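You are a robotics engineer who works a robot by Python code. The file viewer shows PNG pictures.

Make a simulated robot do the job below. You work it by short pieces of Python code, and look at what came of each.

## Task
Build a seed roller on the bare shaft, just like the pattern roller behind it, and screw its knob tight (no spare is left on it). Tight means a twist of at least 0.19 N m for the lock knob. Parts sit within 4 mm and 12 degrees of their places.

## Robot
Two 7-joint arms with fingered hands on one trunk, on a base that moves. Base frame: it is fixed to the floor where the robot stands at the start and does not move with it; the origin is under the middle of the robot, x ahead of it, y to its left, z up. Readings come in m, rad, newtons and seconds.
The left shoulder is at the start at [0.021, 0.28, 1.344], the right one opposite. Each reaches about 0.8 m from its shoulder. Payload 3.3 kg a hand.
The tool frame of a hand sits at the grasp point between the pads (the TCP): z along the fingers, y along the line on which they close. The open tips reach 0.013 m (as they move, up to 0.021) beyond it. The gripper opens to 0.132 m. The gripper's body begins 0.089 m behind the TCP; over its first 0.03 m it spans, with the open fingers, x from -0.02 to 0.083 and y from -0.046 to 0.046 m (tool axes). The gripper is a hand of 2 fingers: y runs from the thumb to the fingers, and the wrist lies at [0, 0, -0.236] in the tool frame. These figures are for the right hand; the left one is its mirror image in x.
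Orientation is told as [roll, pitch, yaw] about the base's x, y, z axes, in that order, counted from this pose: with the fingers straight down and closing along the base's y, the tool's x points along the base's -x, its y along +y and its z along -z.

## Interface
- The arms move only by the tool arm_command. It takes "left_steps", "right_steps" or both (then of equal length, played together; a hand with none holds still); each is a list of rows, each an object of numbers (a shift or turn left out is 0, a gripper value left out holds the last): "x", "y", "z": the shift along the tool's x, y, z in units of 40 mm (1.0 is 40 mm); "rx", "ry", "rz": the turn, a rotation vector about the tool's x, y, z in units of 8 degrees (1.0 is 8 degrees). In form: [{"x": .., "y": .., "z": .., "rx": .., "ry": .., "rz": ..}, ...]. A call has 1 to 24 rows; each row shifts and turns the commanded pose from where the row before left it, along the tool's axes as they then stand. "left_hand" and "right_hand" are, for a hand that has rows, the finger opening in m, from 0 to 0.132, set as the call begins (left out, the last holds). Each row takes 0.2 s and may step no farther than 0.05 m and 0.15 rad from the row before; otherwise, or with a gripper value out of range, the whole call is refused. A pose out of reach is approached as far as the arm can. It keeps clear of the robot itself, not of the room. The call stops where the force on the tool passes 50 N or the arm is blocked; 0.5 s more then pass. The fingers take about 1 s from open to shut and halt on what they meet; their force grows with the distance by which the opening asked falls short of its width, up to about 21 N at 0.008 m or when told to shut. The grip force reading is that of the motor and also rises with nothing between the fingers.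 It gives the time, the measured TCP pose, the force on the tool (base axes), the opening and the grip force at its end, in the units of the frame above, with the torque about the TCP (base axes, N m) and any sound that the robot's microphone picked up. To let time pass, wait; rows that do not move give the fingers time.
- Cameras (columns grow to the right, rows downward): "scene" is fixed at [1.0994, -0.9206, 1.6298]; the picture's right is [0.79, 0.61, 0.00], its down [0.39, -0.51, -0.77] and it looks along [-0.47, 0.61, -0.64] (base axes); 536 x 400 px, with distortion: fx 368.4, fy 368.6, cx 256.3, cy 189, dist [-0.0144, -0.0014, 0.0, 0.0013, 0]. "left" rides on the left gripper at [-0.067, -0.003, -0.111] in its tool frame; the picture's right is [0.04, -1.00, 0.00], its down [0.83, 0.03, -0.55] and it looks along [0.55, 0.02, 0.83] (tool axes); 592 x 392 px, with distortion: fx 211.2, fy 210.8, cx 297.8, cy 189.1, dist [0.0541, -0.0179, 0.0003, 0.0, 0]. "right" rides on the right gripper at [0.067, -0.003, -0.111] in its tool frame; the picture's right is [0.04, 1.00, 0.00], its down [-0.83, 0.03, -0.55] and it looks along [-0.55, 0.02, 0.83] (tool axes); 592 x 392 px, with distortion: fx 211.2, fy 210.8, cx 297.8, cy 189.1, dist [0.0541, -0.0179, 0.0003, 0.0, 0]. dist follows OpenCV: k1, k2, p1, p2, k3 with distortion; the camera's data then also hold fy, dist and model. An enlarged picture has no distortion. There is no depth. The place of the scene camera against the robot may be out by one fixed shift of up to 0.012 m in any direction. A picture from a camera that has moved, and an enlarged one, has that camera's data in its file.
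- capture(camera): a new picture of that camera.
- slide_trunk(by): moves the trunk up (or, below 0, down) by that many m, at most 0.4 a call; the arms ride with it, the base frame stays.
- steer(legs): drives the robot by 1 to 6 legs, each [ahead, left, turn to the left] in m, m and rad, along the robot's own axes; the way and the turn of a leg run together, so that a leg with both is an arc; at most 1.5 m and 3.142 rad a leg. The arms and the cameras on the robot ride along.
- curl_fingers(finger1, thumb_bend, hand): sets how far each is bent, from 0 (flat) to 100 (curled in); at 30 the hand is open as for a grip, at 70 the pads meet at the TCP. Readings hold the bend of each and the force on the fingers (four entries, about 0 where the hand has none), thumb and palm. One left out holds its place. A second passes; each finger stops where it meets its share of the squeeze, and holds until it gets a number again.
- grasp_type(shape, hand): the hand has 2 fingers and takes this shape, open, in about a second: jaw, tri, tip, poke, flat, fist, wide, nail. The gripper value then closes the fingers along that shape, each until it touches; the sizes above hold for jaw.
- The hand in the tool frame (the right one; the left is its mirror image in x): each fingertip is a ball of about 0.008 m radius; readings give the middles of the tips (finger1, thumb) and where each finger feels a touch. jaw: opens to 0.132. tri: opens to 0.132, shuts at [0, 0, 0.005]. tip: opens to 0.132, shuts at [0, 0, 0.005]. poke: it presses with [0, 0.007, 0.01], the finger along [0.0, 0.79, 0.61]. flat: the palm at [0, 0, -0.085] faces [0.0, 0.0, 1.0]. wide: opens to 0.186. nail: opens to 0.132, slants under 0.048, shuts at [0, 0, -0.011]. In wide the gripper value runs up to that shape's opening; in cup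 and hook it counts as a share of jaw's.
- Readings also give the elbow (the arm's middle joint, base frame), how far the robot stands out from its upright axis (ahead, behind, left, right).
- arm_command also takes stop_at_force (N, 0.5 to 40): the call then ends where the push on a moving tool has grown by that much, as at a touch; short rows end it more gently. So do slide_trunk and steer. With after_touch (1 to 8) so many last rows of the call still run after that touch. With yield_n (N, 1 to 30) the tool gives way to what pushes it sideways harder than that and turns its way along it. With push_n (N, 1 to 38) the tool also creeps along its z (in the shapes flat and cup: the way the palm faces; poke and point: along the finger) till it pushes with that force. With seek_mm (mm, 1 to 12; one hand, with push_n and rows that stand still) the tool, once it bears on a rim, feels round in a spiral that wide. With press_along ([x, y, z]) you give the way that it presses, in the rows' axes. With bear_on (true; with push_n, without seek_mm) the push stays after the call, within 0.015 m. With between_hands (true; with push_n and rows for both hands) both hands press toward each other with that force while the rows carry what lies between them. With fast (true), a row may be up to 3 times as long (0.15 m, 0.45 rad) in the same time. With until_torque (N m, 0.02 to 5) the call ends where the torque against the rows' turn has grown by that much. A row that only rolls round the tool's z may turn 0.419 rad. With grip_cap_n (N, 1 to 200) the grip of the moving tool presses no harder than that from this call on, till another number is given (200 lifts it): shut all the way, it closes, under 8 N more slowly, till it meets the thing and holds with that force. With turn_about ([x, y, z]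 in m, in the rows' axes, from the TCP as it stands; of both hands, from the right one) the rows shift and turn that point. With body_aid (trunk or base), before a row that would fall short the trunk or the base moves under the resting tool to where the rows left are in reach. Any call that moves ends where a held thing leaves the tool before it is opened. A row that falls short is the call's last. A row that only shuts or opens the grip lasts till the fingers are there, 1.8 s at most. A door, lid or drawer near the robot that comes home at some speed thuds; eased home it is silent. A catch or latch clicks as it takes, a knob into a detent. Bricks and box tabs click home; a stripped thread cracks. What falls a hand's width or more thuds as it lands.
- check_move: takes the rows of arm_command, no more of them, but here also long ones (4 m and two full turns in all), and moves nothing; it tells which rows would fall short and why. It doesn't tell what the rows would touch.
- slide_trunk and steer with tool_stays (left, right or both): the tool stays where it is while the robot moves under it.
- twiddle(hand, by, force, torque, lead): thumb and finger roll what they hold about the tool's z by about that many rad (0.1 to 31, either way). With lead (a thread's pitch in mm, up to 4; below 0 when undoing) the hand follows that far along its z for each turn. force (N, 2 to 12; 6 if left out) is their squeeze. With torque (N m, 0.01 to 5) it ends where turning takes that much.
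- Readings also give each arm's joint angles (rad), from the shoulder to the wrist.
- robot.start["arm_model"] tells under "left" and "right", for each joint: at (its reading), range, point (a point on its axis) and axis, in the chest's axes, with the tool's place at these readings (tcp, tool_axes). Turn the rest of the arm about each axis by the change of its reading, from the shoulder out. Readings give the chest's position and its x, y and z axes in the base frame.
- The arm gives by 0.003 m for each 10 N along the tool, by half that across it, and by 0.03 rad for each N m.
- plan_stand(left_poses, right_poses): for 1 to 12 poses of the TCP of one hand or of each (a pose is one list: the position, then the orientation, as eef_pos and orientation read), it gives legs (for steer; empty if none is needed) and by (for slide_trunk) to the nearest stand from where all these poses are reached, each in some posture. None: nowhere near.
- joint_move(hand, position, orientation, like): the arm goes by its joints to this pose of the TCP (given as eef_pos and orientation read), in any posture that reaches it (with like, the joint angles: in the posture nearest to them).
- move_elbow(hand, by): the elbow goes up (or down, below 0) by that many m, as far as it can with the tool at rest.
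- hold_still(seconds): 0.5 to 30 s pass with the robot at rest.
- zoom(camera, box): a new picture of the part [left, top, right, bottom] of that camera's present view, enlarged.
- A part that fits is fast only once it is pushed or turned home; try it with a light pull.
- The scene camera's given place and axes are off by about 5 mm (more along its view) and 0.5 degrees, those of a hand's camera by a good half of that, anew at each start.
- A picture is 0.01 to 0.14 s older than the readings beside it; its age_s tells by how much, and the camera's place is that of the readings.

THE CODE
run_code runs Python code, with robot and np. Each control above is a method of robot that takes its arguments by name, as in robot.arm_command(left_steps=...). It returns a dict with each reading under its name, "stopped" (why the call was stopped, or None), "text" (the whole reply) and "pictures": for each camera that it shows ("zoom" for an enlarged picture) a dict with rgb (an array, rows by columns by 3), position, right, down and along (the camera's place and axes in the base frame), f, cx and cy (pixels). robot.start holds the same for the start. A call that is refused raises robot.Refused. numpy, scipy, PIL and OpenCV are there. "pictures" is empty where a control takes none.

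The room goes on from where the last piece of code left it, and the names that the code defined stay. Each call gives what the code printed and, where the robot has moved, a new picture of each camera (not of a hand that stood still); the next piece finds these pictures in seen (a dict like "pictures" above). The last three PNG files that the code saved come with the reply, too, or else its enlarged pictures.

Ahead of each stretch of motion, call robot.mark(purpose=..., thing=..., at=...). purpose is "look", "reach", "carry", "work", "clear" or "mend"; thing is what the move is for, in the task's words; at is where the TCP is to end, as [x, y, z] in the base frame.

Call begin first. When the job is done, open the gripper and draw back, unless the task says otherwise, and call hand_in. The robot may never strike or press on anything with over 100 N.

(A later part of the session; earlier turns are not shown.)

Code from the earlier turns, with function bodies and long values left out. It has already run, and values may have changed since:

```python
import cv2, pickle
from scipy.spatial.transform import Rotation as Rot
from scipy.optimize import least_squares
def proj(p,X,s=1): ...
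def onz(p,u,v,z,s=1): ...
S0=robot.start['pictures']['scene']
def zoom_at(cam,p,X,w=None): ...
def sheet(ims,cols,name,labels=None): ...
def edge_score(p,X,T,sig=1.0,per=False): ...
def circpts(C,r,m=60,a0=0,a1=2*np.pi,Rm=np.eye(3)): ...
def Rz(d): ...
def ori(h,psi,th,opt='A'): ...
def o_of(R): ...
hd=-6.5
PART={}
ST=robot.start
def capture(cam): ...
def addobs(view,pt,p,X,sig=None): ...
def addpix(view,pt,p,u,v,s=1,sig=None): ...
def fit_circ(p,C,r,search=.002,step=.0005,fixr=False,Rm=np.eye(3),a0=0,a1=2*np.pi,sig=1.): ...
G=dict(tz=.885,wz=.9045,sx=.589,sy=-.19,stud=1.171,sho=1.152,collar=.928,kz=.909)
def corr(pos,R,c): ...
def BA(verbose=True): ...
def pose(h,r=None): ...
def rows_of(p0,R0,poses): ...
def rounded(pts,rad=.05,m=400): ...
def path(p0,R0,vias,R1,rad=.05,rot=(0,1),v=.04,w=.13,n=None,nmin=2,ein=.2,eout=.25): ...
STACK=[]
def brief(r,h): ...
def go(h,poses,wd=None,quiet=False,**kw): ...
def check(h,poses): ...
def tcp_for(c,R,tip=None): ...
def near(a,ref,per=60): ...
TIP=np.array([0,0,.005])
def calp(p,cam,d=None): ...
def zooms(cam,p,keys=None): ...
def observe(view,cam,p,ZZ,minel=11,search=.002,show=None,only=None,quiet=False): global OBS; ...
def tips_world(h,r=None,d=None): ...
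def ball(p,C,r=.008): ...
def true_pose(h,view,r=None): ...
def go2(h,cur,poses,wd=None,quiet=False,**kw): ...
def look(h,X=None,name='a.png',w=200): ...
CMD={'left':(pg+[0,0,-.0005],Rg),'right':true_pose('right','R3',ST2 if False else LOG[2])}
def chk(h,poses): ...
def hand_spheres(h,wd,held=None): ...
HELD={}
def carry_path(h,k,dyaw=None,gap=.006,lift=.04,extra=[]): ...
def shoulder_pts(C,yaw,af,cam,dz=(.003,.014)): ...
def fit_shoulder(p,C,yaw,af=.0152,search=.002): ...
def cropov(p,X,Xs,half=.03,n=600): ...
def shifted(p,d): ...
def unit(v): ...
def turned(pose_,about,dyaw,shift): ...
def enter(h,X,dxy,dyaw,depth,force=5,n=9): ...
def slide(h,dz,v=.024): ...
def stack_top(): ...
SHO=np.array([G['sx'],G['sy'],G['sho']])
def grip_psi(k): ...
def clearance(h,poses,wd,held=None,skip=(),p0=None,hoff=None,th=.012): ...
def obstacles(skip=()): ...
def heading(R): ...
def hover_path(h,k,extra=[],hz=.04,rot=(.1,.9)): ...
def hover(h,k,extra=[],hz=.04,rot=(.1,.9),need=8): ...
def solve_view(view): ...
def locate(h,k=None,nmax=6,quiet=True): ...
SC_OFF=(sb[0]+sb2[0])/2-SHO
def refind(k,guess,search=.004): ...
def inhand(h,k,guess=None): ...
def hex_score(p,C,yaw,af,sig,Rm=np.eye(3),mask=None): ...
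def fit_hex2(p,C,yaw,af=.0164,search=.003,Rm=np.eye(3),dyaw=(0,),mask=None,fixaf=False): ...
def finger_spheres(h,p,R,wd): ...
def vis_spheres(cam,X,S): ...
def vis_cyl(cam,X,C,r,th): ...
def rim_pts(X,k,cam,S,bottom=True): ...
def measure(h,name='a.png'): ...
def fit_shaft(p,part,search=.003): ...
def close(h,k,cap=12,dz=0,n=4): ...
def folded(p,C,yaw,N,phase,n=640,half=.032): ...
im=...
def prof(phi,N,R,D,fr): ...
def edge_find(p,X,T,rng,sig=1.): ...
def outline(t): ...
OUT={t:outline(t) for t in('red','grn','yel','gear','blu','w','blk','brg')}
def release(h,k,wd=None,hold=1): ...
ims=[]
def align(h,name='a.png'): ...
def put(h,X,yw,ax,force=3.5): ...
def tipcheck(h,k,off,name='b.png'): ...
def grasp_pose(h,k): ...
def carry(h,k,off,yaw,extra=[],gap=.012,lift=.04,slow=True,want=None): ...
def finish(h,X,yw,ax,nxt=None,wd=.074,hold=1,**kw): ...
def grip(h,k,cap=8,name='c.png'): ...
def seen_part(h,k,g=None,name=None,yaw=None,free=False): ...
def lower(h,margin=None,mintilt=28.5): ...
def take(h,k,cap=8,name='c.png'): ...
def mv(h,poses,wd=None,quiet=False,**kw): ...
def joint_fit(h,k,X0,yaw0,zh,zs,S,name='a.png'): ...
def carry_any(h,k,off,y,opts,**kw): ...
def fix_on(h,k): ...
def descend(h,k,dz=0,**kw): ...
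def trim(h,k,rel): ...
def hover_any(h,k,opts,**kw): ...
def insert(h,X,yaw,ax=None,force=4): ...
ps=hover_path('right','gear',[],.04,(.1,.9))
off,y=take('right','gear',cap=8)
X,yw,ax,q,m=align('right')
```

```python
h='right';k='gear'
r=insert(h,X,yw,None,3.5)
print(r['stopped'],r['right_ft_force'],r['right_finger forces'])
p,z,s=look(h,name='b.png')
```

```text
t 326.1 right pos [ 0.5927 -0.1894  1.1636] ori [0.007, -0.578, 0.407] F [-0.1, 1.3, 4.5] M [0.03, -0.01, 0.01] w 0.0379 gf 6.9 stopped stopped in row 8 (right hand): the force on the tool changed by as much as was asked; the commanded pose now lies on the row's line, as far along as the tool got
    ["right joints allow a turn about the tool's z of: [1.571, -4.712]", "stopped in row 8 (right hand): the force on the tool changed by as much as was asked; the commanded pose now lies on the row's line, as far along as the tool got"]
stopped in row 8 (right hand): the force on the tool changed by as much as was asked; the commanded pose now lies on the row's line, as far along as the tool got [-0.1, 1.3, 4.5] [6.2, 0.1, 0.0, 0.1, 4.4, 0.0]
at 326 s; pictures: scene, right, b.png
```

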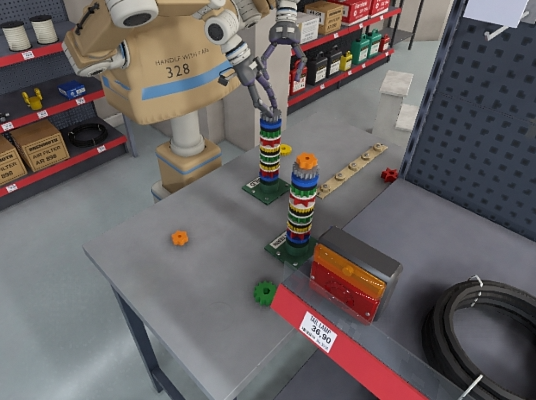

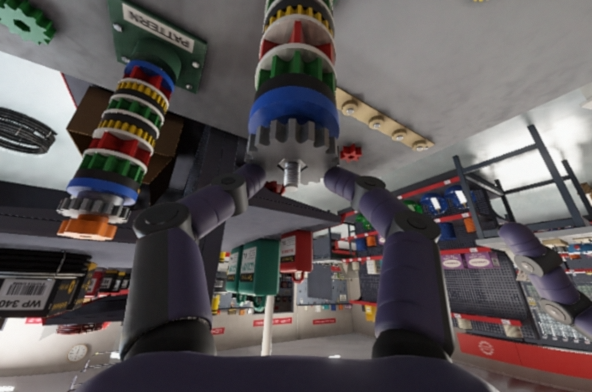

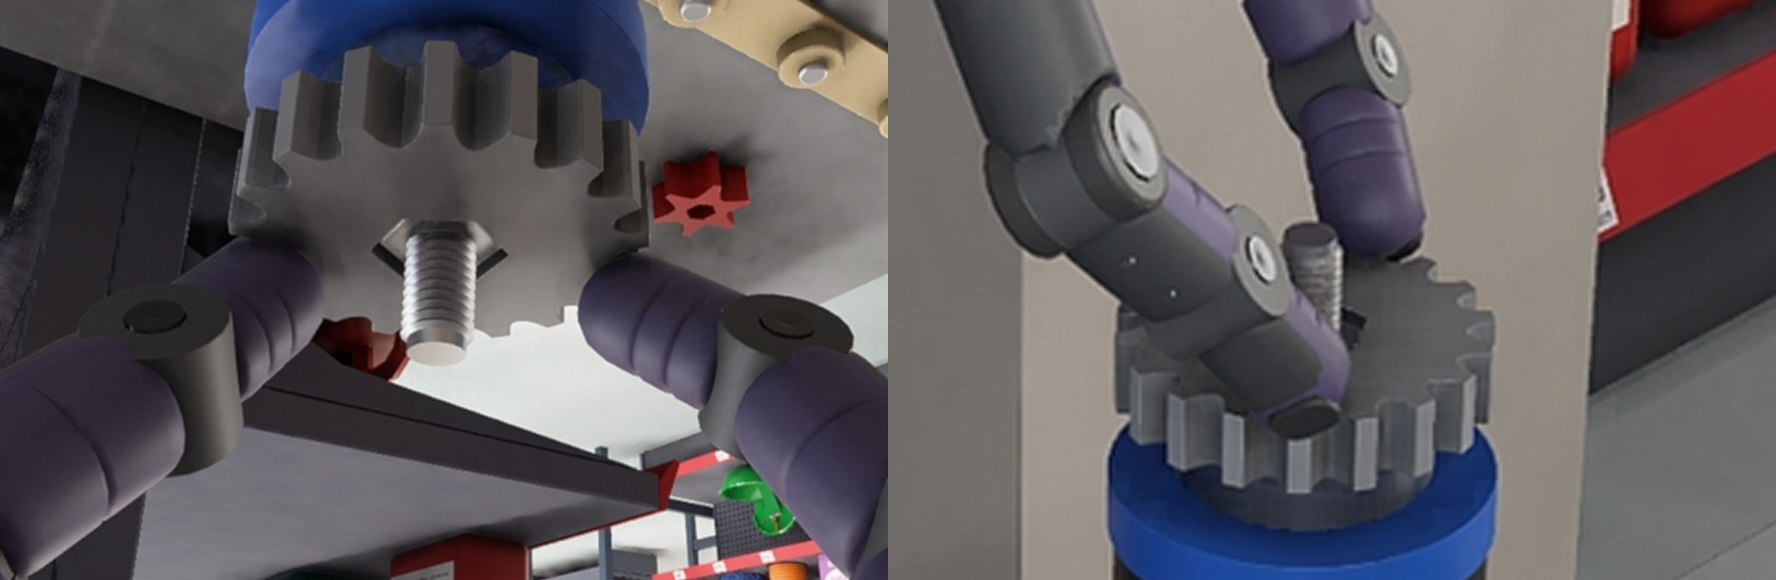

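```python
print(r['text'][-900:])
GT=np.array([G['sx'],G['sy'],1.153])
pl=calp(capture('left'),'left'); zl=calp(zoom_at('left',pl,GT,w=110),'left')
zs=shifted(calp(zoom_at('scene',calp(S0,'scene'),GT),'scene'),-SC_OFF)
pr=calp(capture('right'),'right'); zr=calp(zoom_at('right',pr,GT,w=150),'right')
O,OT=OUT['gear']
def gearfit(z,S=None):
    best=[]
    for zz in np.arange(1.148,1.160,.0002):
        P=O@Rz(G['syaw']).T+[G['sx'],G['sy'],zz]; T=OT@Rz(G['syaw']).T
        best.append((edge_score(z,P,T,sig=1.2),zz))
    return max(best)
print(gearfit(zs),gearfit(zl),gearfit(zr))
zg=gearfit(zs)[1]
P=O@Rz(G['syaw']).T+[G['sx'],G['sy'],zg]
sheet([cropov(zl,GT,[],half=.045,n=700),cropov(zs,GT,[P],half=.045,n=700)],2,'a.png')
```

```text
.01, 0.01]
right_gripper_width: 0.0379
right_grip_force: 6.9
right_shape: jaw
right_bend: [60.0, 58.0]
right_finger forces: [6.2, 0.1, 0.0, 0.1, 4.4, 0.0]
right_fingertips: [[0.0001, 0.0247, 0.0049], [-0.0001, -0.0272, 0.0046]]
right_touch: [[0.004, 0.0235, 0.0117], [0.005, -0.0297, 0.0132]]
right_joint angles: [2.197, 0.035, -1.679, 1.906, -1.169, -0.019, 1.428]
right_elbow: [0.4253, -0.4555, 1.4575]
right joints allow a turn about the tool's z of: [1.571, -4.712]
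trunk travel left (down, up): [-0.573, 0.188]
robot x, y, heading: [0.2003, -0.1636, -0.11]
stands out: [0.424, 0.308, 0.535, 0.334]
chest position: [0.2031, -0.1631, 1.2909]
chest axes: [[0.9934, -0.1138, -0.0105], [0.1138, 0.9935, -0.0014], [0.0106, 0.0002, 0.9999]]
stopped in row 8 (right hand): the force on the tool changed by as much as was asked; the commanded pose now lies on the row's line, as far along as the tool got
(np.float32(0.17613329), np.float64(1.1495999999999997)) (np.float32(0.24665228), np.float64(1.1549999999999991)) (np.float32(0.14900452), np.float64(1.1541999999999992))
at 326 s; pictures: a.png
```

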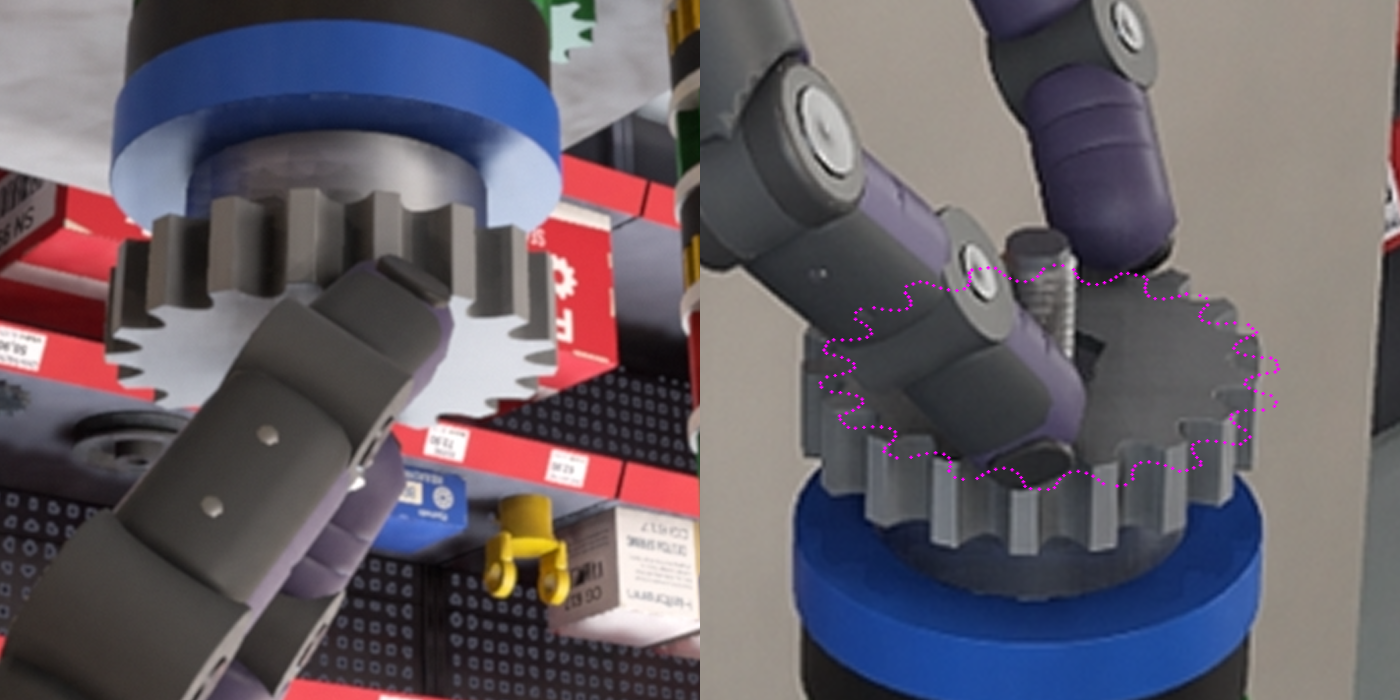

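```python
zs2=shifted(calp(zoom_at('scene',calp(S0,'scene'),SHO+[0,0,.018]),'scene'),-SC_OFF)
zs_old=m['zs']
ov=[circpts(np.array([G['sx'],G['sy'],G['stud']]),.0042,30)[0],circpts(np.array([G['sx'],G['sy'],1.1285]),.030,90)[0]]
sheet([cropov(zs_old,SHO,ov,half=.045,n=700),cropov(zs2,SHO,ov,half=.045,n=700)],2,'a.png')
B=np.array([G['sx'],G['sy'],G['tz']+.03])
zb=shifted(calp(zoom_at('scene',calp(S0,'scene'),B),'scene'),-SC_OFF)
now=capture('scene')
a=np.asarray(S0['rgb'] if 'rgb' in S0 else S0['pictures']['scene']['rgb']); 
print(type(now),now.keys() if hasattr(now,'keys') else '')
b=np.asarray(now['rgb'])
f=lambda im: cv2.resize(im[95:215,235:330].astype(np.uint8),None,fx=6,fy=6,interpolation=cv2.INTER_CUBIC)
sheet([f(a),f(b)],2,'b.png')
```

```text
<class 'dict'> dict_keys(['position', 'right', 'down', 'along', 'f', 'cx', 'cy', 'fy', 'dist', 'model', 'age_s', 'rgb'])
at 326 s; pictures: a.png, b.png
```

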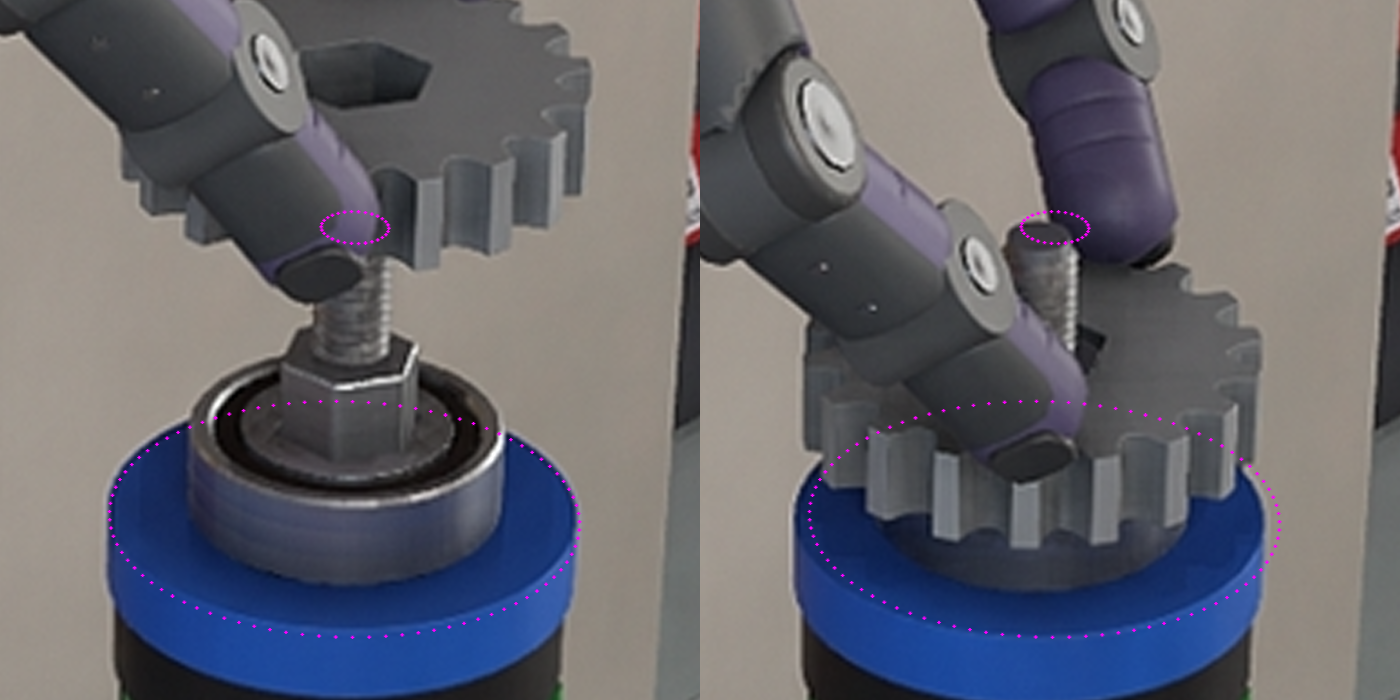

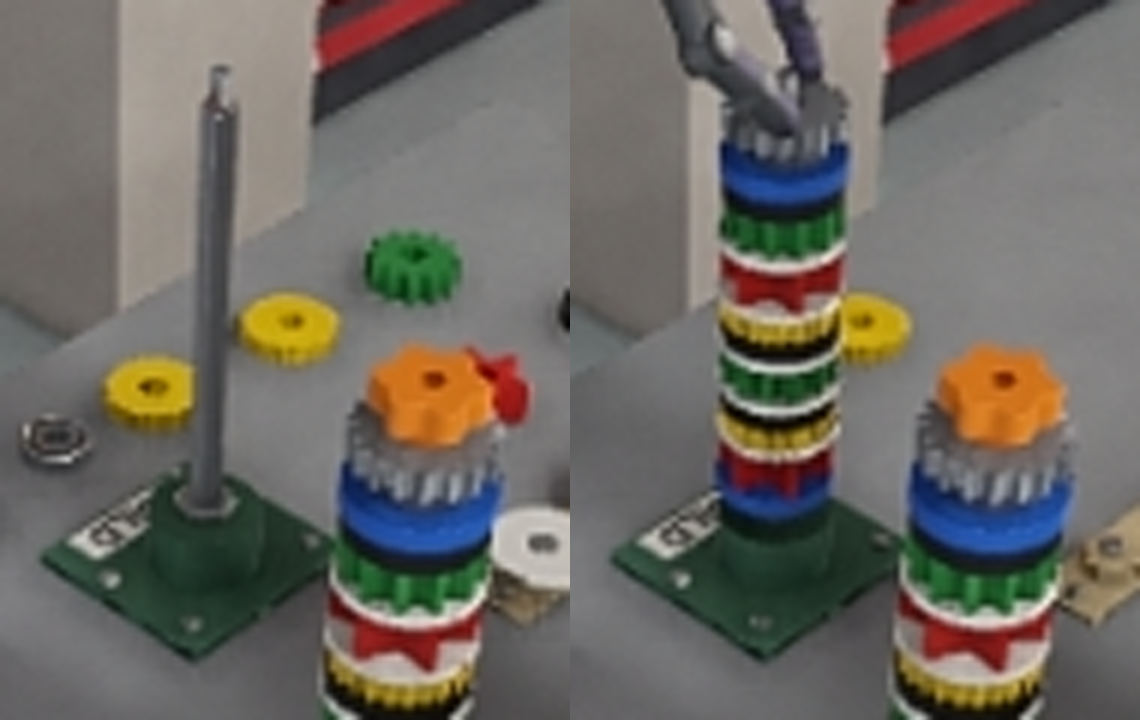

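```python
am=robot.start['arm_model']['right']
print(am.keys())
for kx,v in am.items():
    print(kx,v)
print(TIP)
print(CMD['right'][0],pose('right')[0])
```

```text
dict_keys(['at', 'range', 'point', 'axis', 'slides', 'tcp', 'tool_axes'])
at [2.56738, 0.56758, -1.5605, 2.35969, -1.24913, 0.96045, 1.96716]
range [[-1.15192, 2.96706], [-0.40143, 2.56563], [-2.56563, 2.56563], [0.03491, 2.51327], [-1.46608, 1.46608], [-2.00713, 2.00713], [-3.00197, 3.00197]]
point [[0.0163, -0.2128, 0.0012], [0.0163, -0.2789, 0.0012], [0.0561, -0.3258, 0.0632], [0.1571, -0.4113, 0.2208], [0.1471, -0.212, 0.2082], [0.201, -0.1896, 0.1681], [0.2015, -0.1895, 0.1131]]
axis [[0.0, -1.0, 0.001], [0.8411, -0.0005, -0.5408], [0.456, -0.5369, 0.7098], [-0.8441, -0.0082, 0.5361], [0.5215, 0.2202, 0.8244], [-0.3853, 0.9228, -0.0028], [0.0091, 0.0007, -1.0]]
slides [False, False, False, False, False, False, False]
tcp [0.2031, -0.1894, -0.0682]
tool_axes [[-1.0, 0.0008, -0.0091], [0.0008, 1.0, 0.0008], [0.0091, 0.0007, -1.0]]
[0.    0.    0.005]
[ 0.5927 -0.1894  1.1636] [ 0.5927 -0.1894  1.1636]
at 326 s; pictures: none, as the robot has not moved
```

```python
h='right'
KC=PART['knob']['c'].copy()
zk=calp(zoom_at('scene',calp(S0,'scene'),KC),'scene')
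def star(r0,a,b,n=144):
    t=np.linspace(0,2*np.pi,n,endpoint=False); r=r0+a*np.cos(6*t)+b*np.cos(12*t); dr=-6*a*np.sin(6*t)-12*b*np.sin(12*t)
    P=np.c_[r*np.cos(t),r*np.sin(t),0*t]; T=np.c_[dr*np.cos(t)-r*np.sin(t),dr*np.sin(t)+r*np.cos(t),0*t]
    return P,T/np.linalg.norm(T,axis=1)[:,None]
def kp(q):
    P,T=star(q[3]*1e-3,q[4]*1e-3,q[5]*1e-3); R=Rz(q[2]); return P@R.T+KC+[q[0]*1e-3,q[1]*1e-3,0],T@R.T
q=np.array([0,0,29,19,2.5,0.])
c0,rr,sc=fit_circ(zk,KC,.0052,search=.004); print(c0,rr,sc); q[:2]=(c0-KC)[:2]*1e3
for rg in(8,5,3,2):
    uv,n,w=edge_find(zk,*kp(q),rg)
    q=least_squares(lambda q:((proj(zk,kp(q)[0])-uv)*n).sum(1)*np.sqrt(w),q,loss='cauchy',f_scale=.7).x
print(q); KQ=q.copy()
zp=calp(zoom_at('scene',calp(S0,'scene'),np.array([.796,-.343,1.165])),'scene')
sheet([cropov(zk,KC,[kp(q)[0],circpts(c0,rr*1e-3,30)[0]],half=.035,n=700),cropov(zp,np.array([.796,-.343,1.165]),[],half=.04,n=700)],2,'a.png')
p0,R0_=CMD[h]
for psi in(29,89,149):
    R1=ori(h,psi,0); p1=KC+[0,0,.04]
    print(psi,robot.check_move(right_steps=rows_of(p0,R0_,path(p0,R0_,[p0+[0,0,.03],p0+[-.03,-.15,0],p1],R1,rot=(.12,.95))))['text'][:400])
```

```text
[ 0.5362 -0.5133  0.9025] 5.223442807106803 0.4107755422592163
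[-0.4015  0.1833 28.941  19.0882  2.3665  0.1221]
29 every row is in reach
right fingertips at the last pose, as now bent (base frame): [[0.522, -0.49, 0.936], [0.547, -0.536, 0.936]]
89 every row is in reach
right fingertips at the last pose, as now bent (base frame): [[0.509, -0.511, 0.935], [0.561, -0.513, 0.936]]
149 every row is in reach
right fingertips at the last pose, as now bent (base frame): [[0.521, -0.533, 0.935], [0.548, -0.489, 0.936]]
at 326 s; pictures: scene, a.png
```

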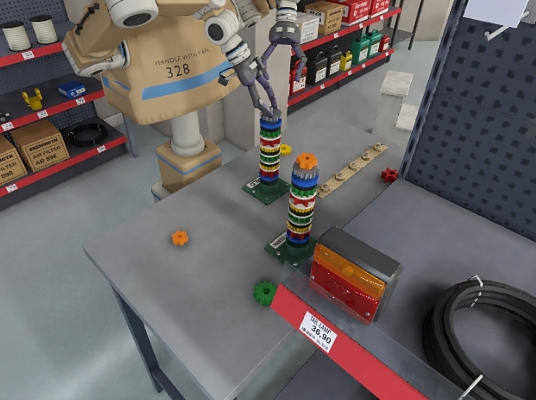

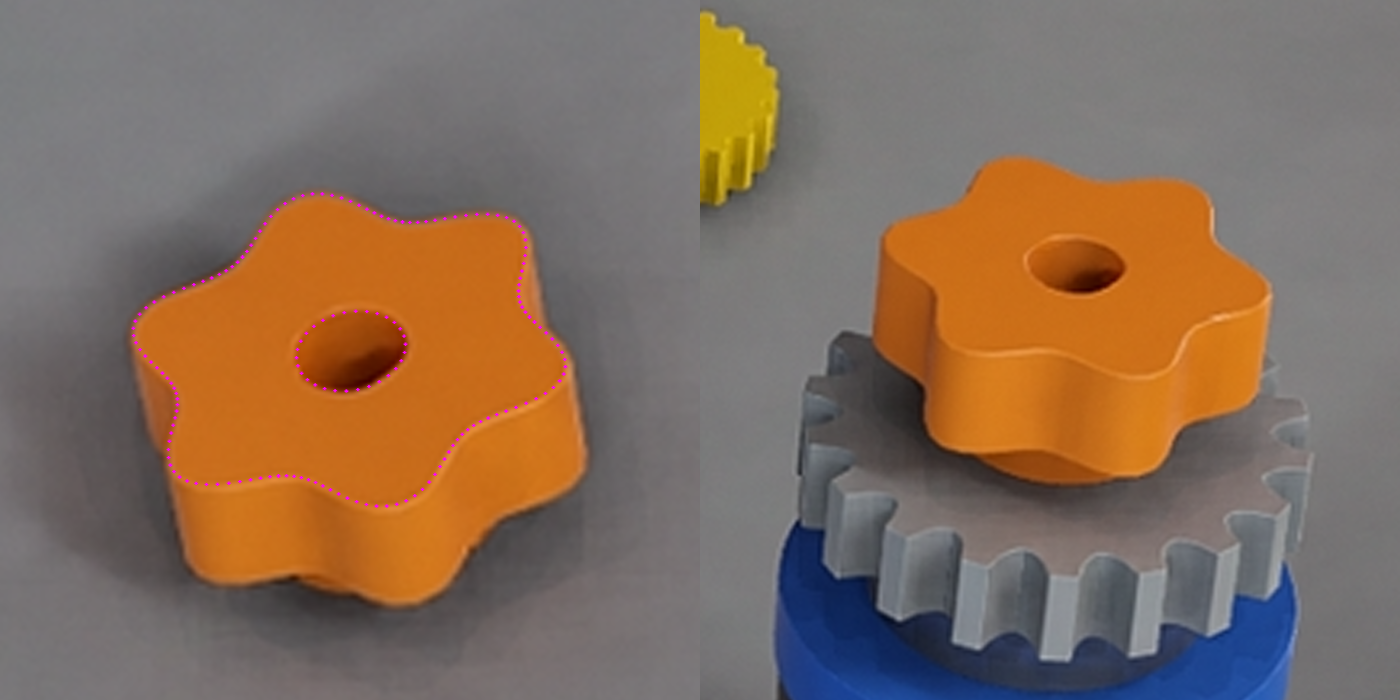

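```python
p0,R0_=CMD[h]
pv=np.array([G['sx'],G['sy'],1.19])
base=path(p0,R0_,[pv],ori(h,23,0))
for tot in(-4.0,-4.4,-4.8,1.2,1.6,2.0):
    rows=rows_of(p0,R0_,base)+[dict(rz=float(np.degrees(tot)/8/4))]*4
    print(tot,len(rows),robot.check_move(right_steps=rows)['text'].split('\n')[0][:300])
# own FK / IK
def fk(qj,h='right'):
    am=robot.start['arm_model'][h]; R=np.eye(3); t=np.zeros(3)
    for a,pt,ax,v in zip(am['at'],am['point'],am['axis'],qj):
        Rj=Rot.from_rotvec(unit(np.array(ax))*(v-a)).as_matrix(); tj=np.array(pt)-Rj@np.array(pt)
        t=R@tj+t; R=R@Rj
    C=np.array(ST['chest axes']).T; c=np.array(ST['chest position'])
    return c+C@(R@np.array(am['tcp'])+t),C@R@np.array(am['tool_axes']).T
qj=np.array(ST['right_joint angles']); print(fk(qj)[0],pose(h)[0],Rot.from_matrix(fk(qj)[1].T@pose(h)[1]).as_rotvec())
def ik(p,R,q0):
    f=lambda q:np.r_[(fk(q)[0]-p)*100,Rot.from_matrix(fk(q)[1].T@R).as_rotvec()*20,(q-q0)[:6]*.05]
    return least_squares(f,q0).x
for z in(1.20,1.17): print(z,np.round(ik(np.array([G['sx'],G['sy'],z]),ori(h,23,0),qj),2))
print(np.round(ik(KC,ori(h,29,0),qj),2))
```

```text
-4.0 10 right hand would fall short: row 5, 6, 7, 8, 9, 10 (row 5: the arm would meet the robot's body; short by 0.005 m and 0.122 rad; no clear posture reaches the last pose from here; it does with the base 0.0 m ahead and 0.1 to the left; it does with the tool turned by [0.227, 0.122, 0.0] rad about the b
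-4.4 10 right hand would fall short: row 5, 6, 7, 8, 9, 10 (row 5: the arm would meet the robot's body; short by 0.005 m and 0.122 rad; no clear posture reaches the last pose from here; it does with the base 0.071 m ahead and 0.071 to the left; it does with the tool turned by [0.262, 0.017, 0.0] rad about t
-4.8 10 right hand would fall short: row 5, 6, 7, 8, 9, 10 (row 5: the arm would meet the robot's body; short by 0.005 m and 0.122 rad; no clear posture reaches the last pose from here; it does with the base 0.1 m ahead and 0.0 to the left; it does with the tool turned by [0.244, -0.07, 0.0] rad about the b
1.2 10 right hand would fall short: row 5, 6, 7, 8, 9, 10 (row 5: the arm would meet the robot's body; short by 0.005 m and 0.122 rad; no clear posture reaches the last pose from here; it does with the base 0.1 m ahead and 0.0 to the left; it does with the tool turned by [0.262, 0.0, 0.0] rad about the bas
1.6 10 right hand would fall short: row 5, 6, 7, 8, 9, 10 (row 5: the arm would meet the robot's body; short by 0.005 m and 0.122 rad; no clear posture reaches the last pose from here; it does with the base 0.1 m ahead and 0.0 to the left; it does with the tool turned by [0.244, 0.087, 0.0] rad about the b
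2.0 10 right hand would fall short: row 5, 6, 7, 8, 9, 10 (row 5: the arm would meet the robot's body; short by 0.005 m and 0.122 rad; no clear posture reaches the last pose from here; it does with the base 0.0 m ahead and 0.1 to the left; it does with the tool turned by [0.262, 0.0, 0.0] rad about the bas
[ 0.5891 -0.1872  1.1651] [ 0.5927 -0.1894  1.1636] [-0.0027 -0.      0.0004]
1.2 [ 2.44 -0.44 -2.33  0.99 -0.9   1.24  1.06]
1.17 [ 2.35 -0.42 -2.24  1.01 -1.04  1.11  0.98]
[ 1.67  0.69 -2.1   1.74 -1.09 -0.    0.41]
at 326 s; pictures: scene
```

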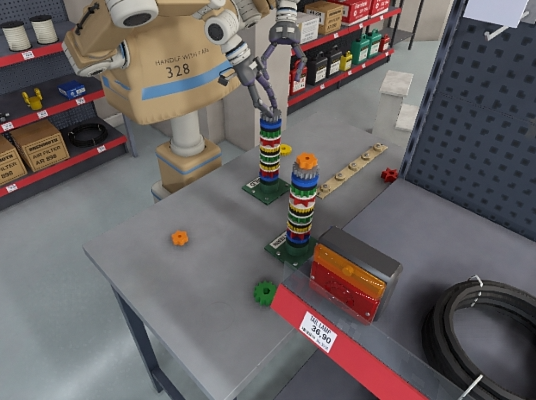

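```python
print(robot.check_move(right_steps=rows_of(p0,R0_,base))['text'])
for dz in(.05,.08,.11,.14,.17):
    pv=np.array([G['sx'],G['sy'],1.215-dz])
    for psi in (23,):
        b=path(p0,R0_,[pv],ori(h,psi,0))
        t=robot.check_move(right_steps=rows_of(p0,R0_,b))['text'].split('\n')[0][:150]
        print(dz,np.round(ik(pv,ori(h,psi,0),qj),2),t)
        for tot in(-3.6,-4.0,-4.4,1.6,2.0):
            rows=rows_of(p0,R0_,b)+[dict(rz=float(np.degrees(tot)/8/4))]*4
            print('    ',tot,robot.check_move(right_steps=rows)['text'].split('\n')[0][:160])
print(robot.plan_stand(right_poses=[[G['sx'],G['sy'],z,*[float(x) for x in o_of(ori(h,psi,0))]] for z in(1.17,1.215) for psi in(23,143,263)])['text'])
```

```text
right hand would fall short: row 5, 6 (row 5: the arm would meet the robot's body; short by 0.005 m and 0.105 rad; no clear posture reaches the last pose from here; it does with the base 0.1 m ahead and 0.0 to the left; it does with the tool turned by [0.244, -0.105, 0.0] rad about the base axes; with body_aid the robot looks for a place from which the rows are in reach)
right fingertips at the last pose, as now bent (base frame): [[0.583, -0.164, 1.183], [0.603, -0.212, 1.184]]
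0.05 [ 2.33 -0.42 -2.22  1.01 -1.06  1.08  0.97] right hand would fall short: row 5, 6 (row 5: the arm would meet the robot's body; short by 0.0 m and 0.105 rad; no clear posture reaches the last pos
     -3.6 right hand would fall short: row 5, 6, 7, 8, 9, 10 (row 5: the arm would meet the robot's body; short by 0.0 m and 0.105 rad; no clear posture reaches the last 
     -4.0 right hand would fall short: row 5, 6, 7, 8, 9, 10 (row 5: the arm would meet the robot's body; short by 0.0 m and 0.105 rad; no clear posture reaches the last 
     -4.4 right hand would fall short: row 5, 6, 7, 8, 9, 10 (row 5: the arm would meet the robot's body; short by 0.0 m and 0.105 rad; no clear posture reaches the last 
     1.6 right hand would fall short: row 5, 6, 7, 8, 9, 10 (row 5: the arm would meet the robot's body; short by 0.0 m and 0.105 rad; no clear posture reaches the last 
     2.0 right hand would fall short: row 5, 6, 7, 8, 9, 10 (row 5: the arm would meet the robot's body; short by 0.0 m and 0.105 rad; no clear posture reaches the last 
0.08 [ 2.23 -0.4  -2.13  1.01 -1.18  0.93  0.91] right hand would fall short: row 5, 6 (row 5: the arm would meet the robot's body; short by 0.005 m and 0.087 rad; no clear posture reaches the last p
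     -3.6 right hand would fall short: row 5, 6, 7, 8, 9, 10 (row 5: the arm would meet the robot's body; short by 0.005 m and 0.087 rad; no clear posture reaches the las
     -4.0 right hand would fall short: row 5, 6, 7, 8, 9, 10 (row 5: the arm would meet the robot's body; short by 0.005 m and 0.087 rad; no clear posture reaches the las
     -4.4 right hand would fall short: row 5, 6, 7, 8, 9, 10 (row 5: the arm would meet the robot's body; short by 0.005 m and 0.087 rad; no clear posture reaches the las
     1.6 right hand would fall short: row 5, 6, 7, 8, 9, 10 (row 5: the arm would meet the robot's body; short by 0.005 m and 0.087 rad; no clear posture reaches the las
     2.0 right hand would fall short: row 5, 6, 7, 8, 9, 10 (row 5: the arm would meet the robot's body; short by 0.005 m and 0.087 rad; no clear posture reaches the las
0.11 [ 2.12 -0.38 -2.05  1.01 -1.24  0.79  0.89] right hand would fall short: row 5, 6 (row 5: the arm would meet the robot's body; short by 0.007 m and 0.07 rad; no clear posture reaches the last po
     -3.6 right hand would fall short: row 5, 6, 7, 8, 9, 10 (row 5: the arm would meet the robot's body; short by 0.007 m and 0.07 rad; no clear posture reaches the last
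     -4.0 right hand would fall short: row 5, 6, 7, 8, 9, 10 (row 5: the arm would meet the robot's body; short by 0.007 m and 0.07 rad; no clear posture reaches the last
     -4.4 right hand would fall short: row 5, 6, 7, 8, 9, 10 (row 5: the arm would meet the robot's body; short by 0.007 m and 0.07 rad; no clear posture reaches the last
     1.6 right hand would fall short: row 5, 6, 7, 8, 9, 10 (row 5: the arm would meet the robot's body; short by 0.007 m and 0.07 rad; no clear posture reaches the last
     2.0 right hand would fall short: row 5, 6, 7, 8, 9, 10 (row 5: the arm would meet the robot's body; short by 0.007 m and 0.07 rad; no clear posture reaches the last
0.14 [ 2.03 -0.37 -2.01  1.03 -1.26  0.67  0.89] right hand would fall short: row 5, 6 (row 5: the arm would meet the robot's body; short by 0.007 m and 0.052 rad; no clear posture reaches the last p
     -3.6 right hand would fall short: row 5, 6, 7, 8, 9, 10 (row 5: the arm would meet the robot's body; short by 0.007 m and 0.052 rad; no clear posture reaches the las
     -4.0 right hand would fall short: row 5, 6, 7, 8, 9, 10 (row 5: the arm would meet the robot's body; short by 0.007 m and 0.052 rad; no clear posture reaches the las
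     -4.4 right hand would fall short: row 5, 6, 7, 8, 9, 10 (row 5: the arm would meet the robot's body; short by 0.007 m and 0.052 rad; no clear posture reaches the las
     1.6 right hand would fall short: row 5, 6, 7, 8, 9, 10 (row 5: the arm would meet the robot's body; short by 0.007 m and 0.052 rad; no clear posture reaches the las
     2.0 right hand would fall short: row 5, 6, 7, 8, 9, 10 (row 5: the arm would meet the robot's body; short by 0.007 m and 0.052 rad; no clear posture reaches the las
0.17 [ 1.95 -0.36 -2.    1.04 -1.25  0.59  0.9 ] right hand would fall short: row 5, 6 (row 5: the arm would meet the robot's body; short by 0.007 m and 0.035 rad; no clear posture reaches the last p
     -3.6 right hand would fall short: row 5, 6, 7, 8, 9, 10 (row 5: the arm would meet the robot's body; short by 0.007 m and 0.035 rad; no clear posture reaches the las
     -4.0 right hand would fall short: row 5, 6, 7, 8, 9, 10 (row 5: the arm would meet the robot's body; short by 0.007 m and 0.035 rad; no clear posture reaches the las
     -4.4 right hand would fall short: row 5, 6, 7, 8, 9, 10 (row 5: the arm would meet the robot's body; short by 0.007 m and 0.035 rad; no clear posture reaches the las
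     1.6 right hand would fall short: row 5, 6, 7, 8, 9, 10 (row 5: the arm would meet the robot's body; short by 0.007 m and 0.035 rad; no clear posture reaches the las
     2.0 right hand would fall short: row 5, 6, 7, 8, 9, 10 (row 5: the arm would meet the robot's body; short by 0.007 m and 0.035 rad; no clear posture reaches the las
legs: [[0.0, 0.0, 0.262]]
by: 0.0
at 326 s; pictures: scene
```

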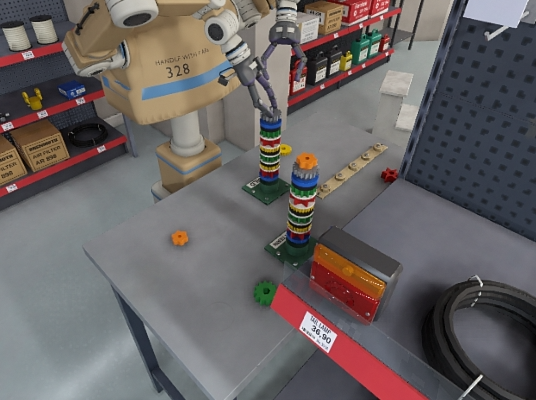

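```python
Sc=calp(S0,'scene')
for uv in[(84,245),(150,205),(240,165),(290,138),(345,112),(385,100),(205,399)]:
    print(uv,np.round(onz(Sc,uv,G['tz']),3))
print(robot.start.get('stands out'),robot.start['text'][:1500] if 'text' in robot.start else '')
ims=[np.asarray(robot.start['pictures'][c]['rgb']).astype(np.uint8) for c in('left','right')]+[np.asarray(capture(c)['rgb']).astype(np.uint8) for c in('left','right')]
sheet(ims,2,'a.png')
im=np.asarray(robot.start['pictures']['scene']['rgb']).astype(np.uint8)
sheet([cv2.resize(im,None,fx=2,fy=2,interpolation=cv2.INTER_CUBIC)],1,'b.png')
hd=-0.11; lf=np.array([-np.sin(hd),np.cos(hd),0])
for s_ in(.10,.13,.16,.20):
  for z in(1.17,1.215):
    pv=np.array([G['sx'],G['sy'],z])-lf*s_
    b=path(p0,R0_,[pv],ori(h,23,0))
    print(s_,z,np.round(ik(pv,ori(h,23,0),qj),2),robot.check_move(right_steps=rows_of(p0,R0_,b))['text'].split('\n')[0][:120])
```

```text
Traceback (most recent call last):
  File "code101", line 4, in <module>
    print(uv,np.round(onz(Sc,uv,G['tz']),3))
                      ~~~^^^^^^^^^^^^^^^
TypeError: onz() missing 1 required positional argument: 'z'
at 326 s; pictures: none, as the robot has not moved
```

```python
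for uv in[(84,245),(150,205),(240,165),(290,138),(345,112),(385,100),(205,399)]:
    print(uv,np.round(onz(Sc,*uv,G['tz']),3))
print(robot.start.get('stands out'))
ims=[np.asarray(robot.start['pictures'][c]['rgb']).astype(np.uint8) for c in('left','right')]+[np.asarray(capture(c)['rgb']).astype(np.uint8) for c in('left','right')]
sheet(ims,2,'a.png')
im=np.asarray(robot.start['pictures']['scene']['rgb']).astype(np.uint8)
sheet([cv2.resize(im,None,fx=2,fy=2,interpolation=cv2.INTER_CUBIC)],1,'b.png')
hd=-0.11; lf=np.array([-np.sin(hd),np.cos(hd),0])
for s_ in(.10,.13,.16,.20):
  for z in(1.17,1.215):
    pv=np.array([G['sx'],G['sy'],z])-lf*s_
    b=path(p0,R0_,[pv],ori(h,23,0))
    print(s_,z,np.round(ik(pv,ori(h,23,0),qj),2),robot.check_move(right_steps=rows_of(p0,R0_,b))['text'].split('\n')[0][:120])
```

```text
(84, 245) [ 0.341 -0.682  0.881]
(150, 205) [ 0.356 -0.469  0.881]
(240, 165) [ 0.44  -0.145  0.881]
(290, 138) [0.478 0.104 0.881]
(345, 112) [0.547 0.419 0.881]
(385, 100) [0.635 0.631 0.881]
(205, 399) [ 0.863 -0.759  0.881]
[0.434, 0.28, 0.338, 0.471]
0.1 1.17 [ 2.19 -0.02 -1.82  1.27 -1.52  0.66  0.72] every row is in reach
0.1 1.215 [ 2.31 -0.1  -1.91  1.11 -1.59  0.82  0.56] every row is in reach
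0.13 1.17 [ 2.19  0.08 -1.8   1.37 -1.53  0.63  0.72] every row is in reach
0.13 1.215 [ 2.28  0.01 -1.83  1.2  -1.64  0.73  0.55] every row is in reach
0.16 1.17 [ 2.19  0.18 -1.8   1.45 -1.54  0.61  0.7 ] every row is in reach
0.16 1.215 [ 2.27  0.12 -1.81  1.29 -1.66  0.7   0.54] every row is in reach
0.2 1.17 [ 2.19  0.3  -1.82  1.53 -1.55  0.59  0.65] every row is in reach
0.2 1.215 [ 2.27  0.24 -1.81  1.38 -1.68  0.67  0.5 ] every row is in reach
at 326 s; pictures: scene, a.png, b.png
```

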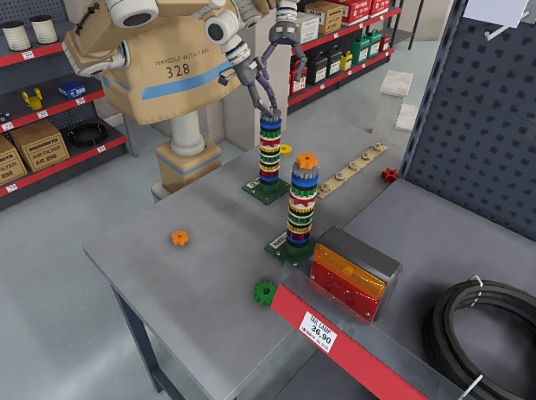

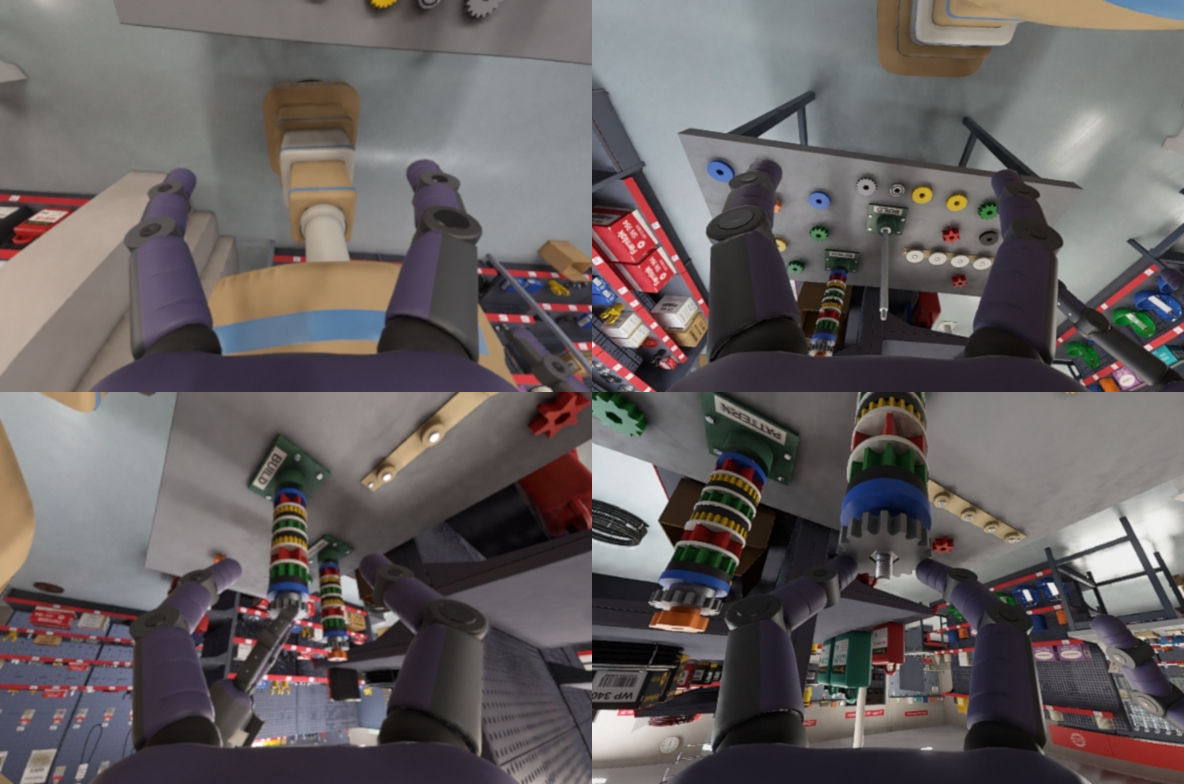

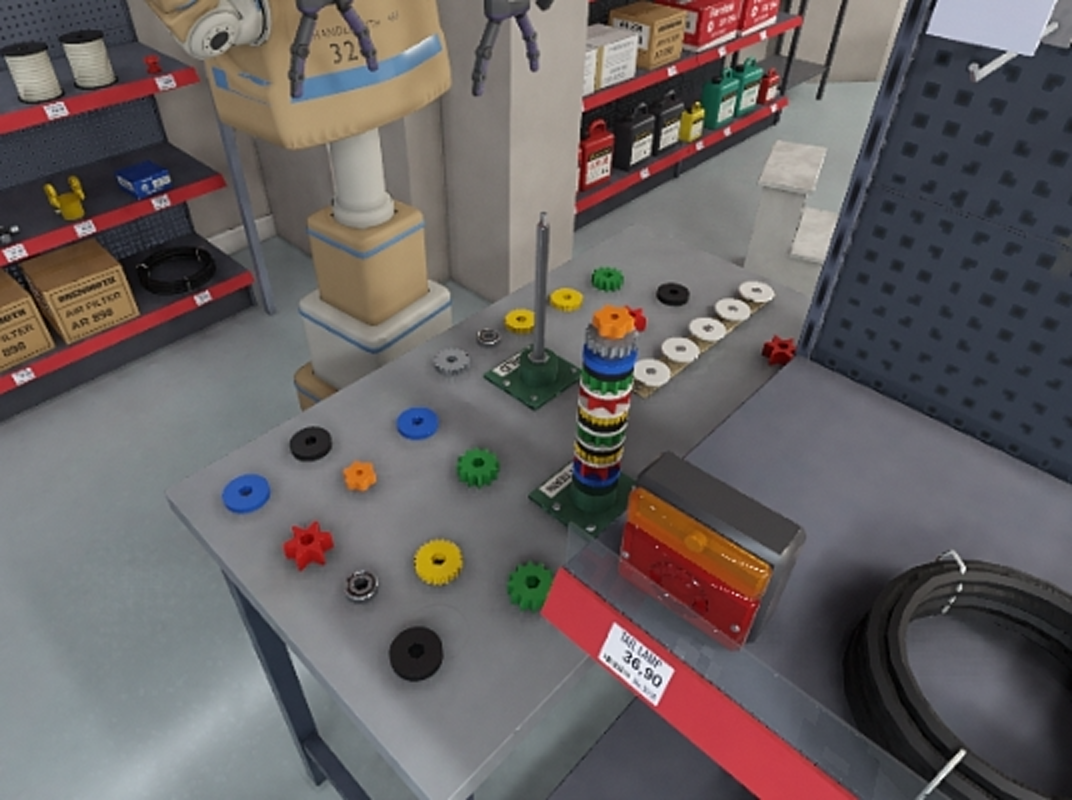

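```python
pr0=robot.start['pictures']['right']; pl0=robot.start['pictures']['left']
for n_,uv in[('left leg',(373,118)),('right leg',(220,93)),('base corner R',(290,72)),('base corner L',(390,76))]:
    print(n_,np.round(onz(pr0,*uv,0.0 if 'leg' in n_ else .2),3))
for n_,uv in[('pillar a',(226,140)),('pillar b',(254,151)),('wall',(200,140))]:
    print(n_,np.round(onz(Sc,*uv,0.),3))
print(ST['left_elbow'],ST['right_elbow'],ST['stands out'])
print(np.round(onz(pl0,25,72,0.),2),np.round(onz(pl0,135,172,0.),2))
```

```text
left leg [0.497 0.301 0.   ]
right leg [ 0.39  -0.646  0.   ]
base corner R [ 0.245 -0.226  0.2  ]
base corner L [0.246 0.262 0.2  ]
pillar a [-0.646  0.951  0.   ]
pillar b [-0.37   0.968  0.   ]
wall [-0.813  0.82   0.   ]
[0.4344, 0.2837, 1.4429] [0.4253, -0.4555, 1.4575] [0.424, 0.308, 0.535, 0.334]
[0.34 1.54 0.  ] [-0.29  1.23  0.  ]
at 326 s; pictures: none, as the robot has not moved
```

```python
RG=np.array(robot.start['arm_model']['right']['range']); RG2=RG.copy(); RG2[1,0]=-.25
def ik_margin(p,R,q0):
    def f(q):
        mg=np.minimum(q-RG2[:,0],RG2[:,1]-q)[:6]
        return np.r_[(fk(q)[0]-p)*1000,Rot.from_matrix(fk(q)[1].T@R).as_rotvec()*200,np.exp(-mg*4)]
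    q=least_squares(f,q0).x; return q,np.minimum(q-RG2[:,0],RG2[:,1]-q)[:6].min()
for s_ in(.10,.13,.16):
  for dz in(0,.08,.15):
    for z in(1.17,1.21):
        q_,mg=ik_margin(np.array([G['sx'],G['sy'],z-dz])-lf*s_,ori(h,23,0),qj); print(s_,dz,z,np.round(q_,2),'%.2f'%mg)
print(ik_margin(KC,ori(h,29,0),qj))
```

```text
0.1 0 1.17 [ 2.38 -0.05 -2.14  1.42 -1.08  0.88  0.95] 0.20
0.1 0 1.21 [ 2.47 -0.1  -2.2   1.34 -1.09  1.03  0.88] 0.15
0.1 0.08 1.17 [ 2.17 -0.01 -2.09  1.52 -1.07  0.62  1.02] 0.24
0.1 0.08 1.21 [ 2.28 -0.03 -2.11  1.48 -1.07  0.74  0.99] 0.22
0.1 0.15 1.17 [ 1.98 -0.01 -2.07  1.51 -1.08  0.43  1.01] 0.24
0.1 0.15 1.21 [ 2.09 -0.01 -2.08  1.52 -1.08  0.54  1.02] 0.24
0.13 0 1.17 [ 2.39  0.04 -2.16  1.51 -1.08  0.85  0.93] 0.29
0.13 0 1.21 [ 2.49 -0.01 -2.21  1.42 -1.1   0.99  0.85] 0.24
0.13 0.08 1.17 [ 2.19  0.07 -2.12  1.6  -1.06  0.6   1.  ] 0.32
0.13 0.08 1.21 [ 2.3   0.06 -2.13  1.57 -1.06  0.72  0.97] 0.31
0.13 0.15 1.17 [ 2.    0.08 -2.1   1.6  -1.06  0.41  1.  ] 0.33
0.13 0.15 1.21 [ 2.11  0.08 -2.11  1.61 -1.06  0.51  1.  ] 0.33
0.16 0 1.17 [ 2.41  0.12 -2.18  1.58 -1.08  0.82  0.89] 0.37
0.16 0 1.21 [ 2.5   0.07 -2.22  1.49 -1.11  0.96  0.81] 0.32
0.16 0.08 1.17 [ 2.21  0.16 -2.14  1.67 -1.06  0.58  0.96] 0.41
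0.16 0.08 1.21 [ 2.31  0.15 -2.15  1.64 -1.06  0.7   0.94] 0.40
0.16 0.15 1.17 [ 2.02  0.17 -2.13  1.67 -1.05  0.38  0.96] 0.41
0.16 0.15 1.21 [ 2.13  0.17 -2.13  1.68 -1.05  0.49  0.97] 0.41
(array([ 1.6877,  0.6861, -2.1295,  1.7438, -1.0728,  0.0036,  0.4141]), np.float64(0.3933006272871793))
at 326 s; pictures: none, as the robot has not moved
```

```python
STACK.append('gear'); HELD.pop('right',None)
PART['knob']['c']=KC+[KQ[0]*.5e-3,KQ[1]*.5e-3,0]; PART['knob']['yaw']=KQ[2]; KC=PART['knob']['c']
p0,R0_=CMD[h]; WK=.056
p1=p0-heading(R0_)*.035+[0,-.01,.035]
ps=path(p0,R0_,[p0+[0,0,.012],p1],R0_,v=.02,rad=.01,ein=.4,eout=.05)
RK=ori(h,149,0); pk=tcp_for(KC-[0,0,.007],RK); ph=pk+[0,0,.04]
ps2=path(p1,R0_,[np.array([.555,-.36,1.17]),ph+[0,0,.05],ph],RK,rad=[.10,.04],rot=(.05,.92),w=.14)
print(len(ps),len(ps2),clearance(h,ps,WK),clearance(h,ps2,WK,p0=p1))
assert chk(h,ps) and chk(h,(ps[-1:]+ps2)[:24])
rr=rows_of(p1,R0_,ps2); print(max(np.linalg.norm([r_['rx'],r_['ry'],r_['rz']]) for r_ in rr)*np.radians(8),max(np.linalg.norm([r_['x'],r_['y'],r_['z']]) for r_ in rr)*.04)
```

```text
4 22 {'on_gear': 4.8, 'shaft': 17.2, 'on_brgR': 19.7, 'on_blu2': 27.5} {'knob': 28.0, 'shaft': 34.7, 'on_gear': 35.9, 'table': 46.8}
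0.13480698938235125 0.02333829399386768
at 326 s; pictures: scene
```

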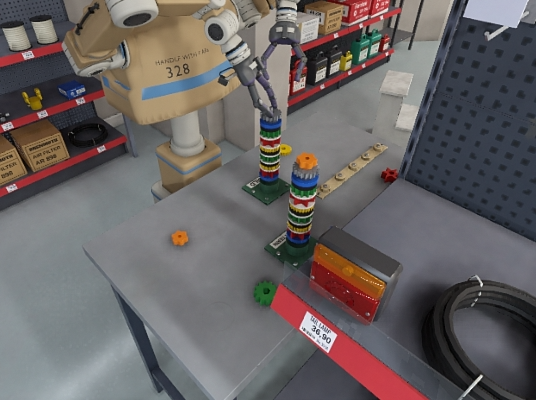

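```python
robot.mark(purpose='clear',thing='drive gear on the shaft',at=[float(x) for x in p1])
mv(h,ps,wd=WK)
assert chk(h,ps2)
robot.mark(purpose='reach',thing='lock knob',at=[float(x) for x in pk])
r=mv(h,ps2); print(r['right_joint angles'],r['right_fingertips'])
p,z,s=look(h,X=KC,name='a.png')
zs2=shifted(calp(zoom_at('scene',calp(S0,'scene'),SHO+[0,0,.018]),'scene'),-SC_OFF)
pl=calp(capture('left'),'left'); zl=calp(zoom_at('left',pl,GT,w=110),'left')
print(gearfit(zs2),gearfit(zl))
P=O@Rz(G['syaw']).T+[G['sx'],G['sy'],gearfit(zs2)[1]]
sheet([cropov(zl,SHO,ov,half=.045,n=700),cropov(zs2,SHO,ov+[P],half=.045,n=700)],2,'b.png')
```

```text
t 327.3 right pos [ 0.5595 -0.2131  1.1961] ori [0.003, -0.577, 0.407] F [0.0, 0.0, 0.2] M [-0.02, 0.04, -0.01] w 0.0555 gf 0.1 stopped None
    ["right joints allow a turn about the tool's z of: [1.396, -4.538]"]
t 332.7 right pos [ 0.5341 -0.5124  0.9391] ori [-0.001, -0.004, 2.597] F [0.7, 1.0, 0.6] M [-0.03, -0.02, 0.03] w 0.0555 gf 0.1 stopped None
    ["right joints allow a turn about the tool's z of: [4.712, -1.396]"]
[1.836, 0.686, -2.187, 1.845, -1.086, 0.075, -1.593] [[-0.0004, 0.0356, 0.0053], [0.0003, -0.0358, 0.0035]]
(np.float32(0.255954), np.float64(1.1531999999999993)) (np.float32(0.34855774), np.float64(1.1533999999999993))
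at 333 s; pictures: scene, right, a.png, b.png
```

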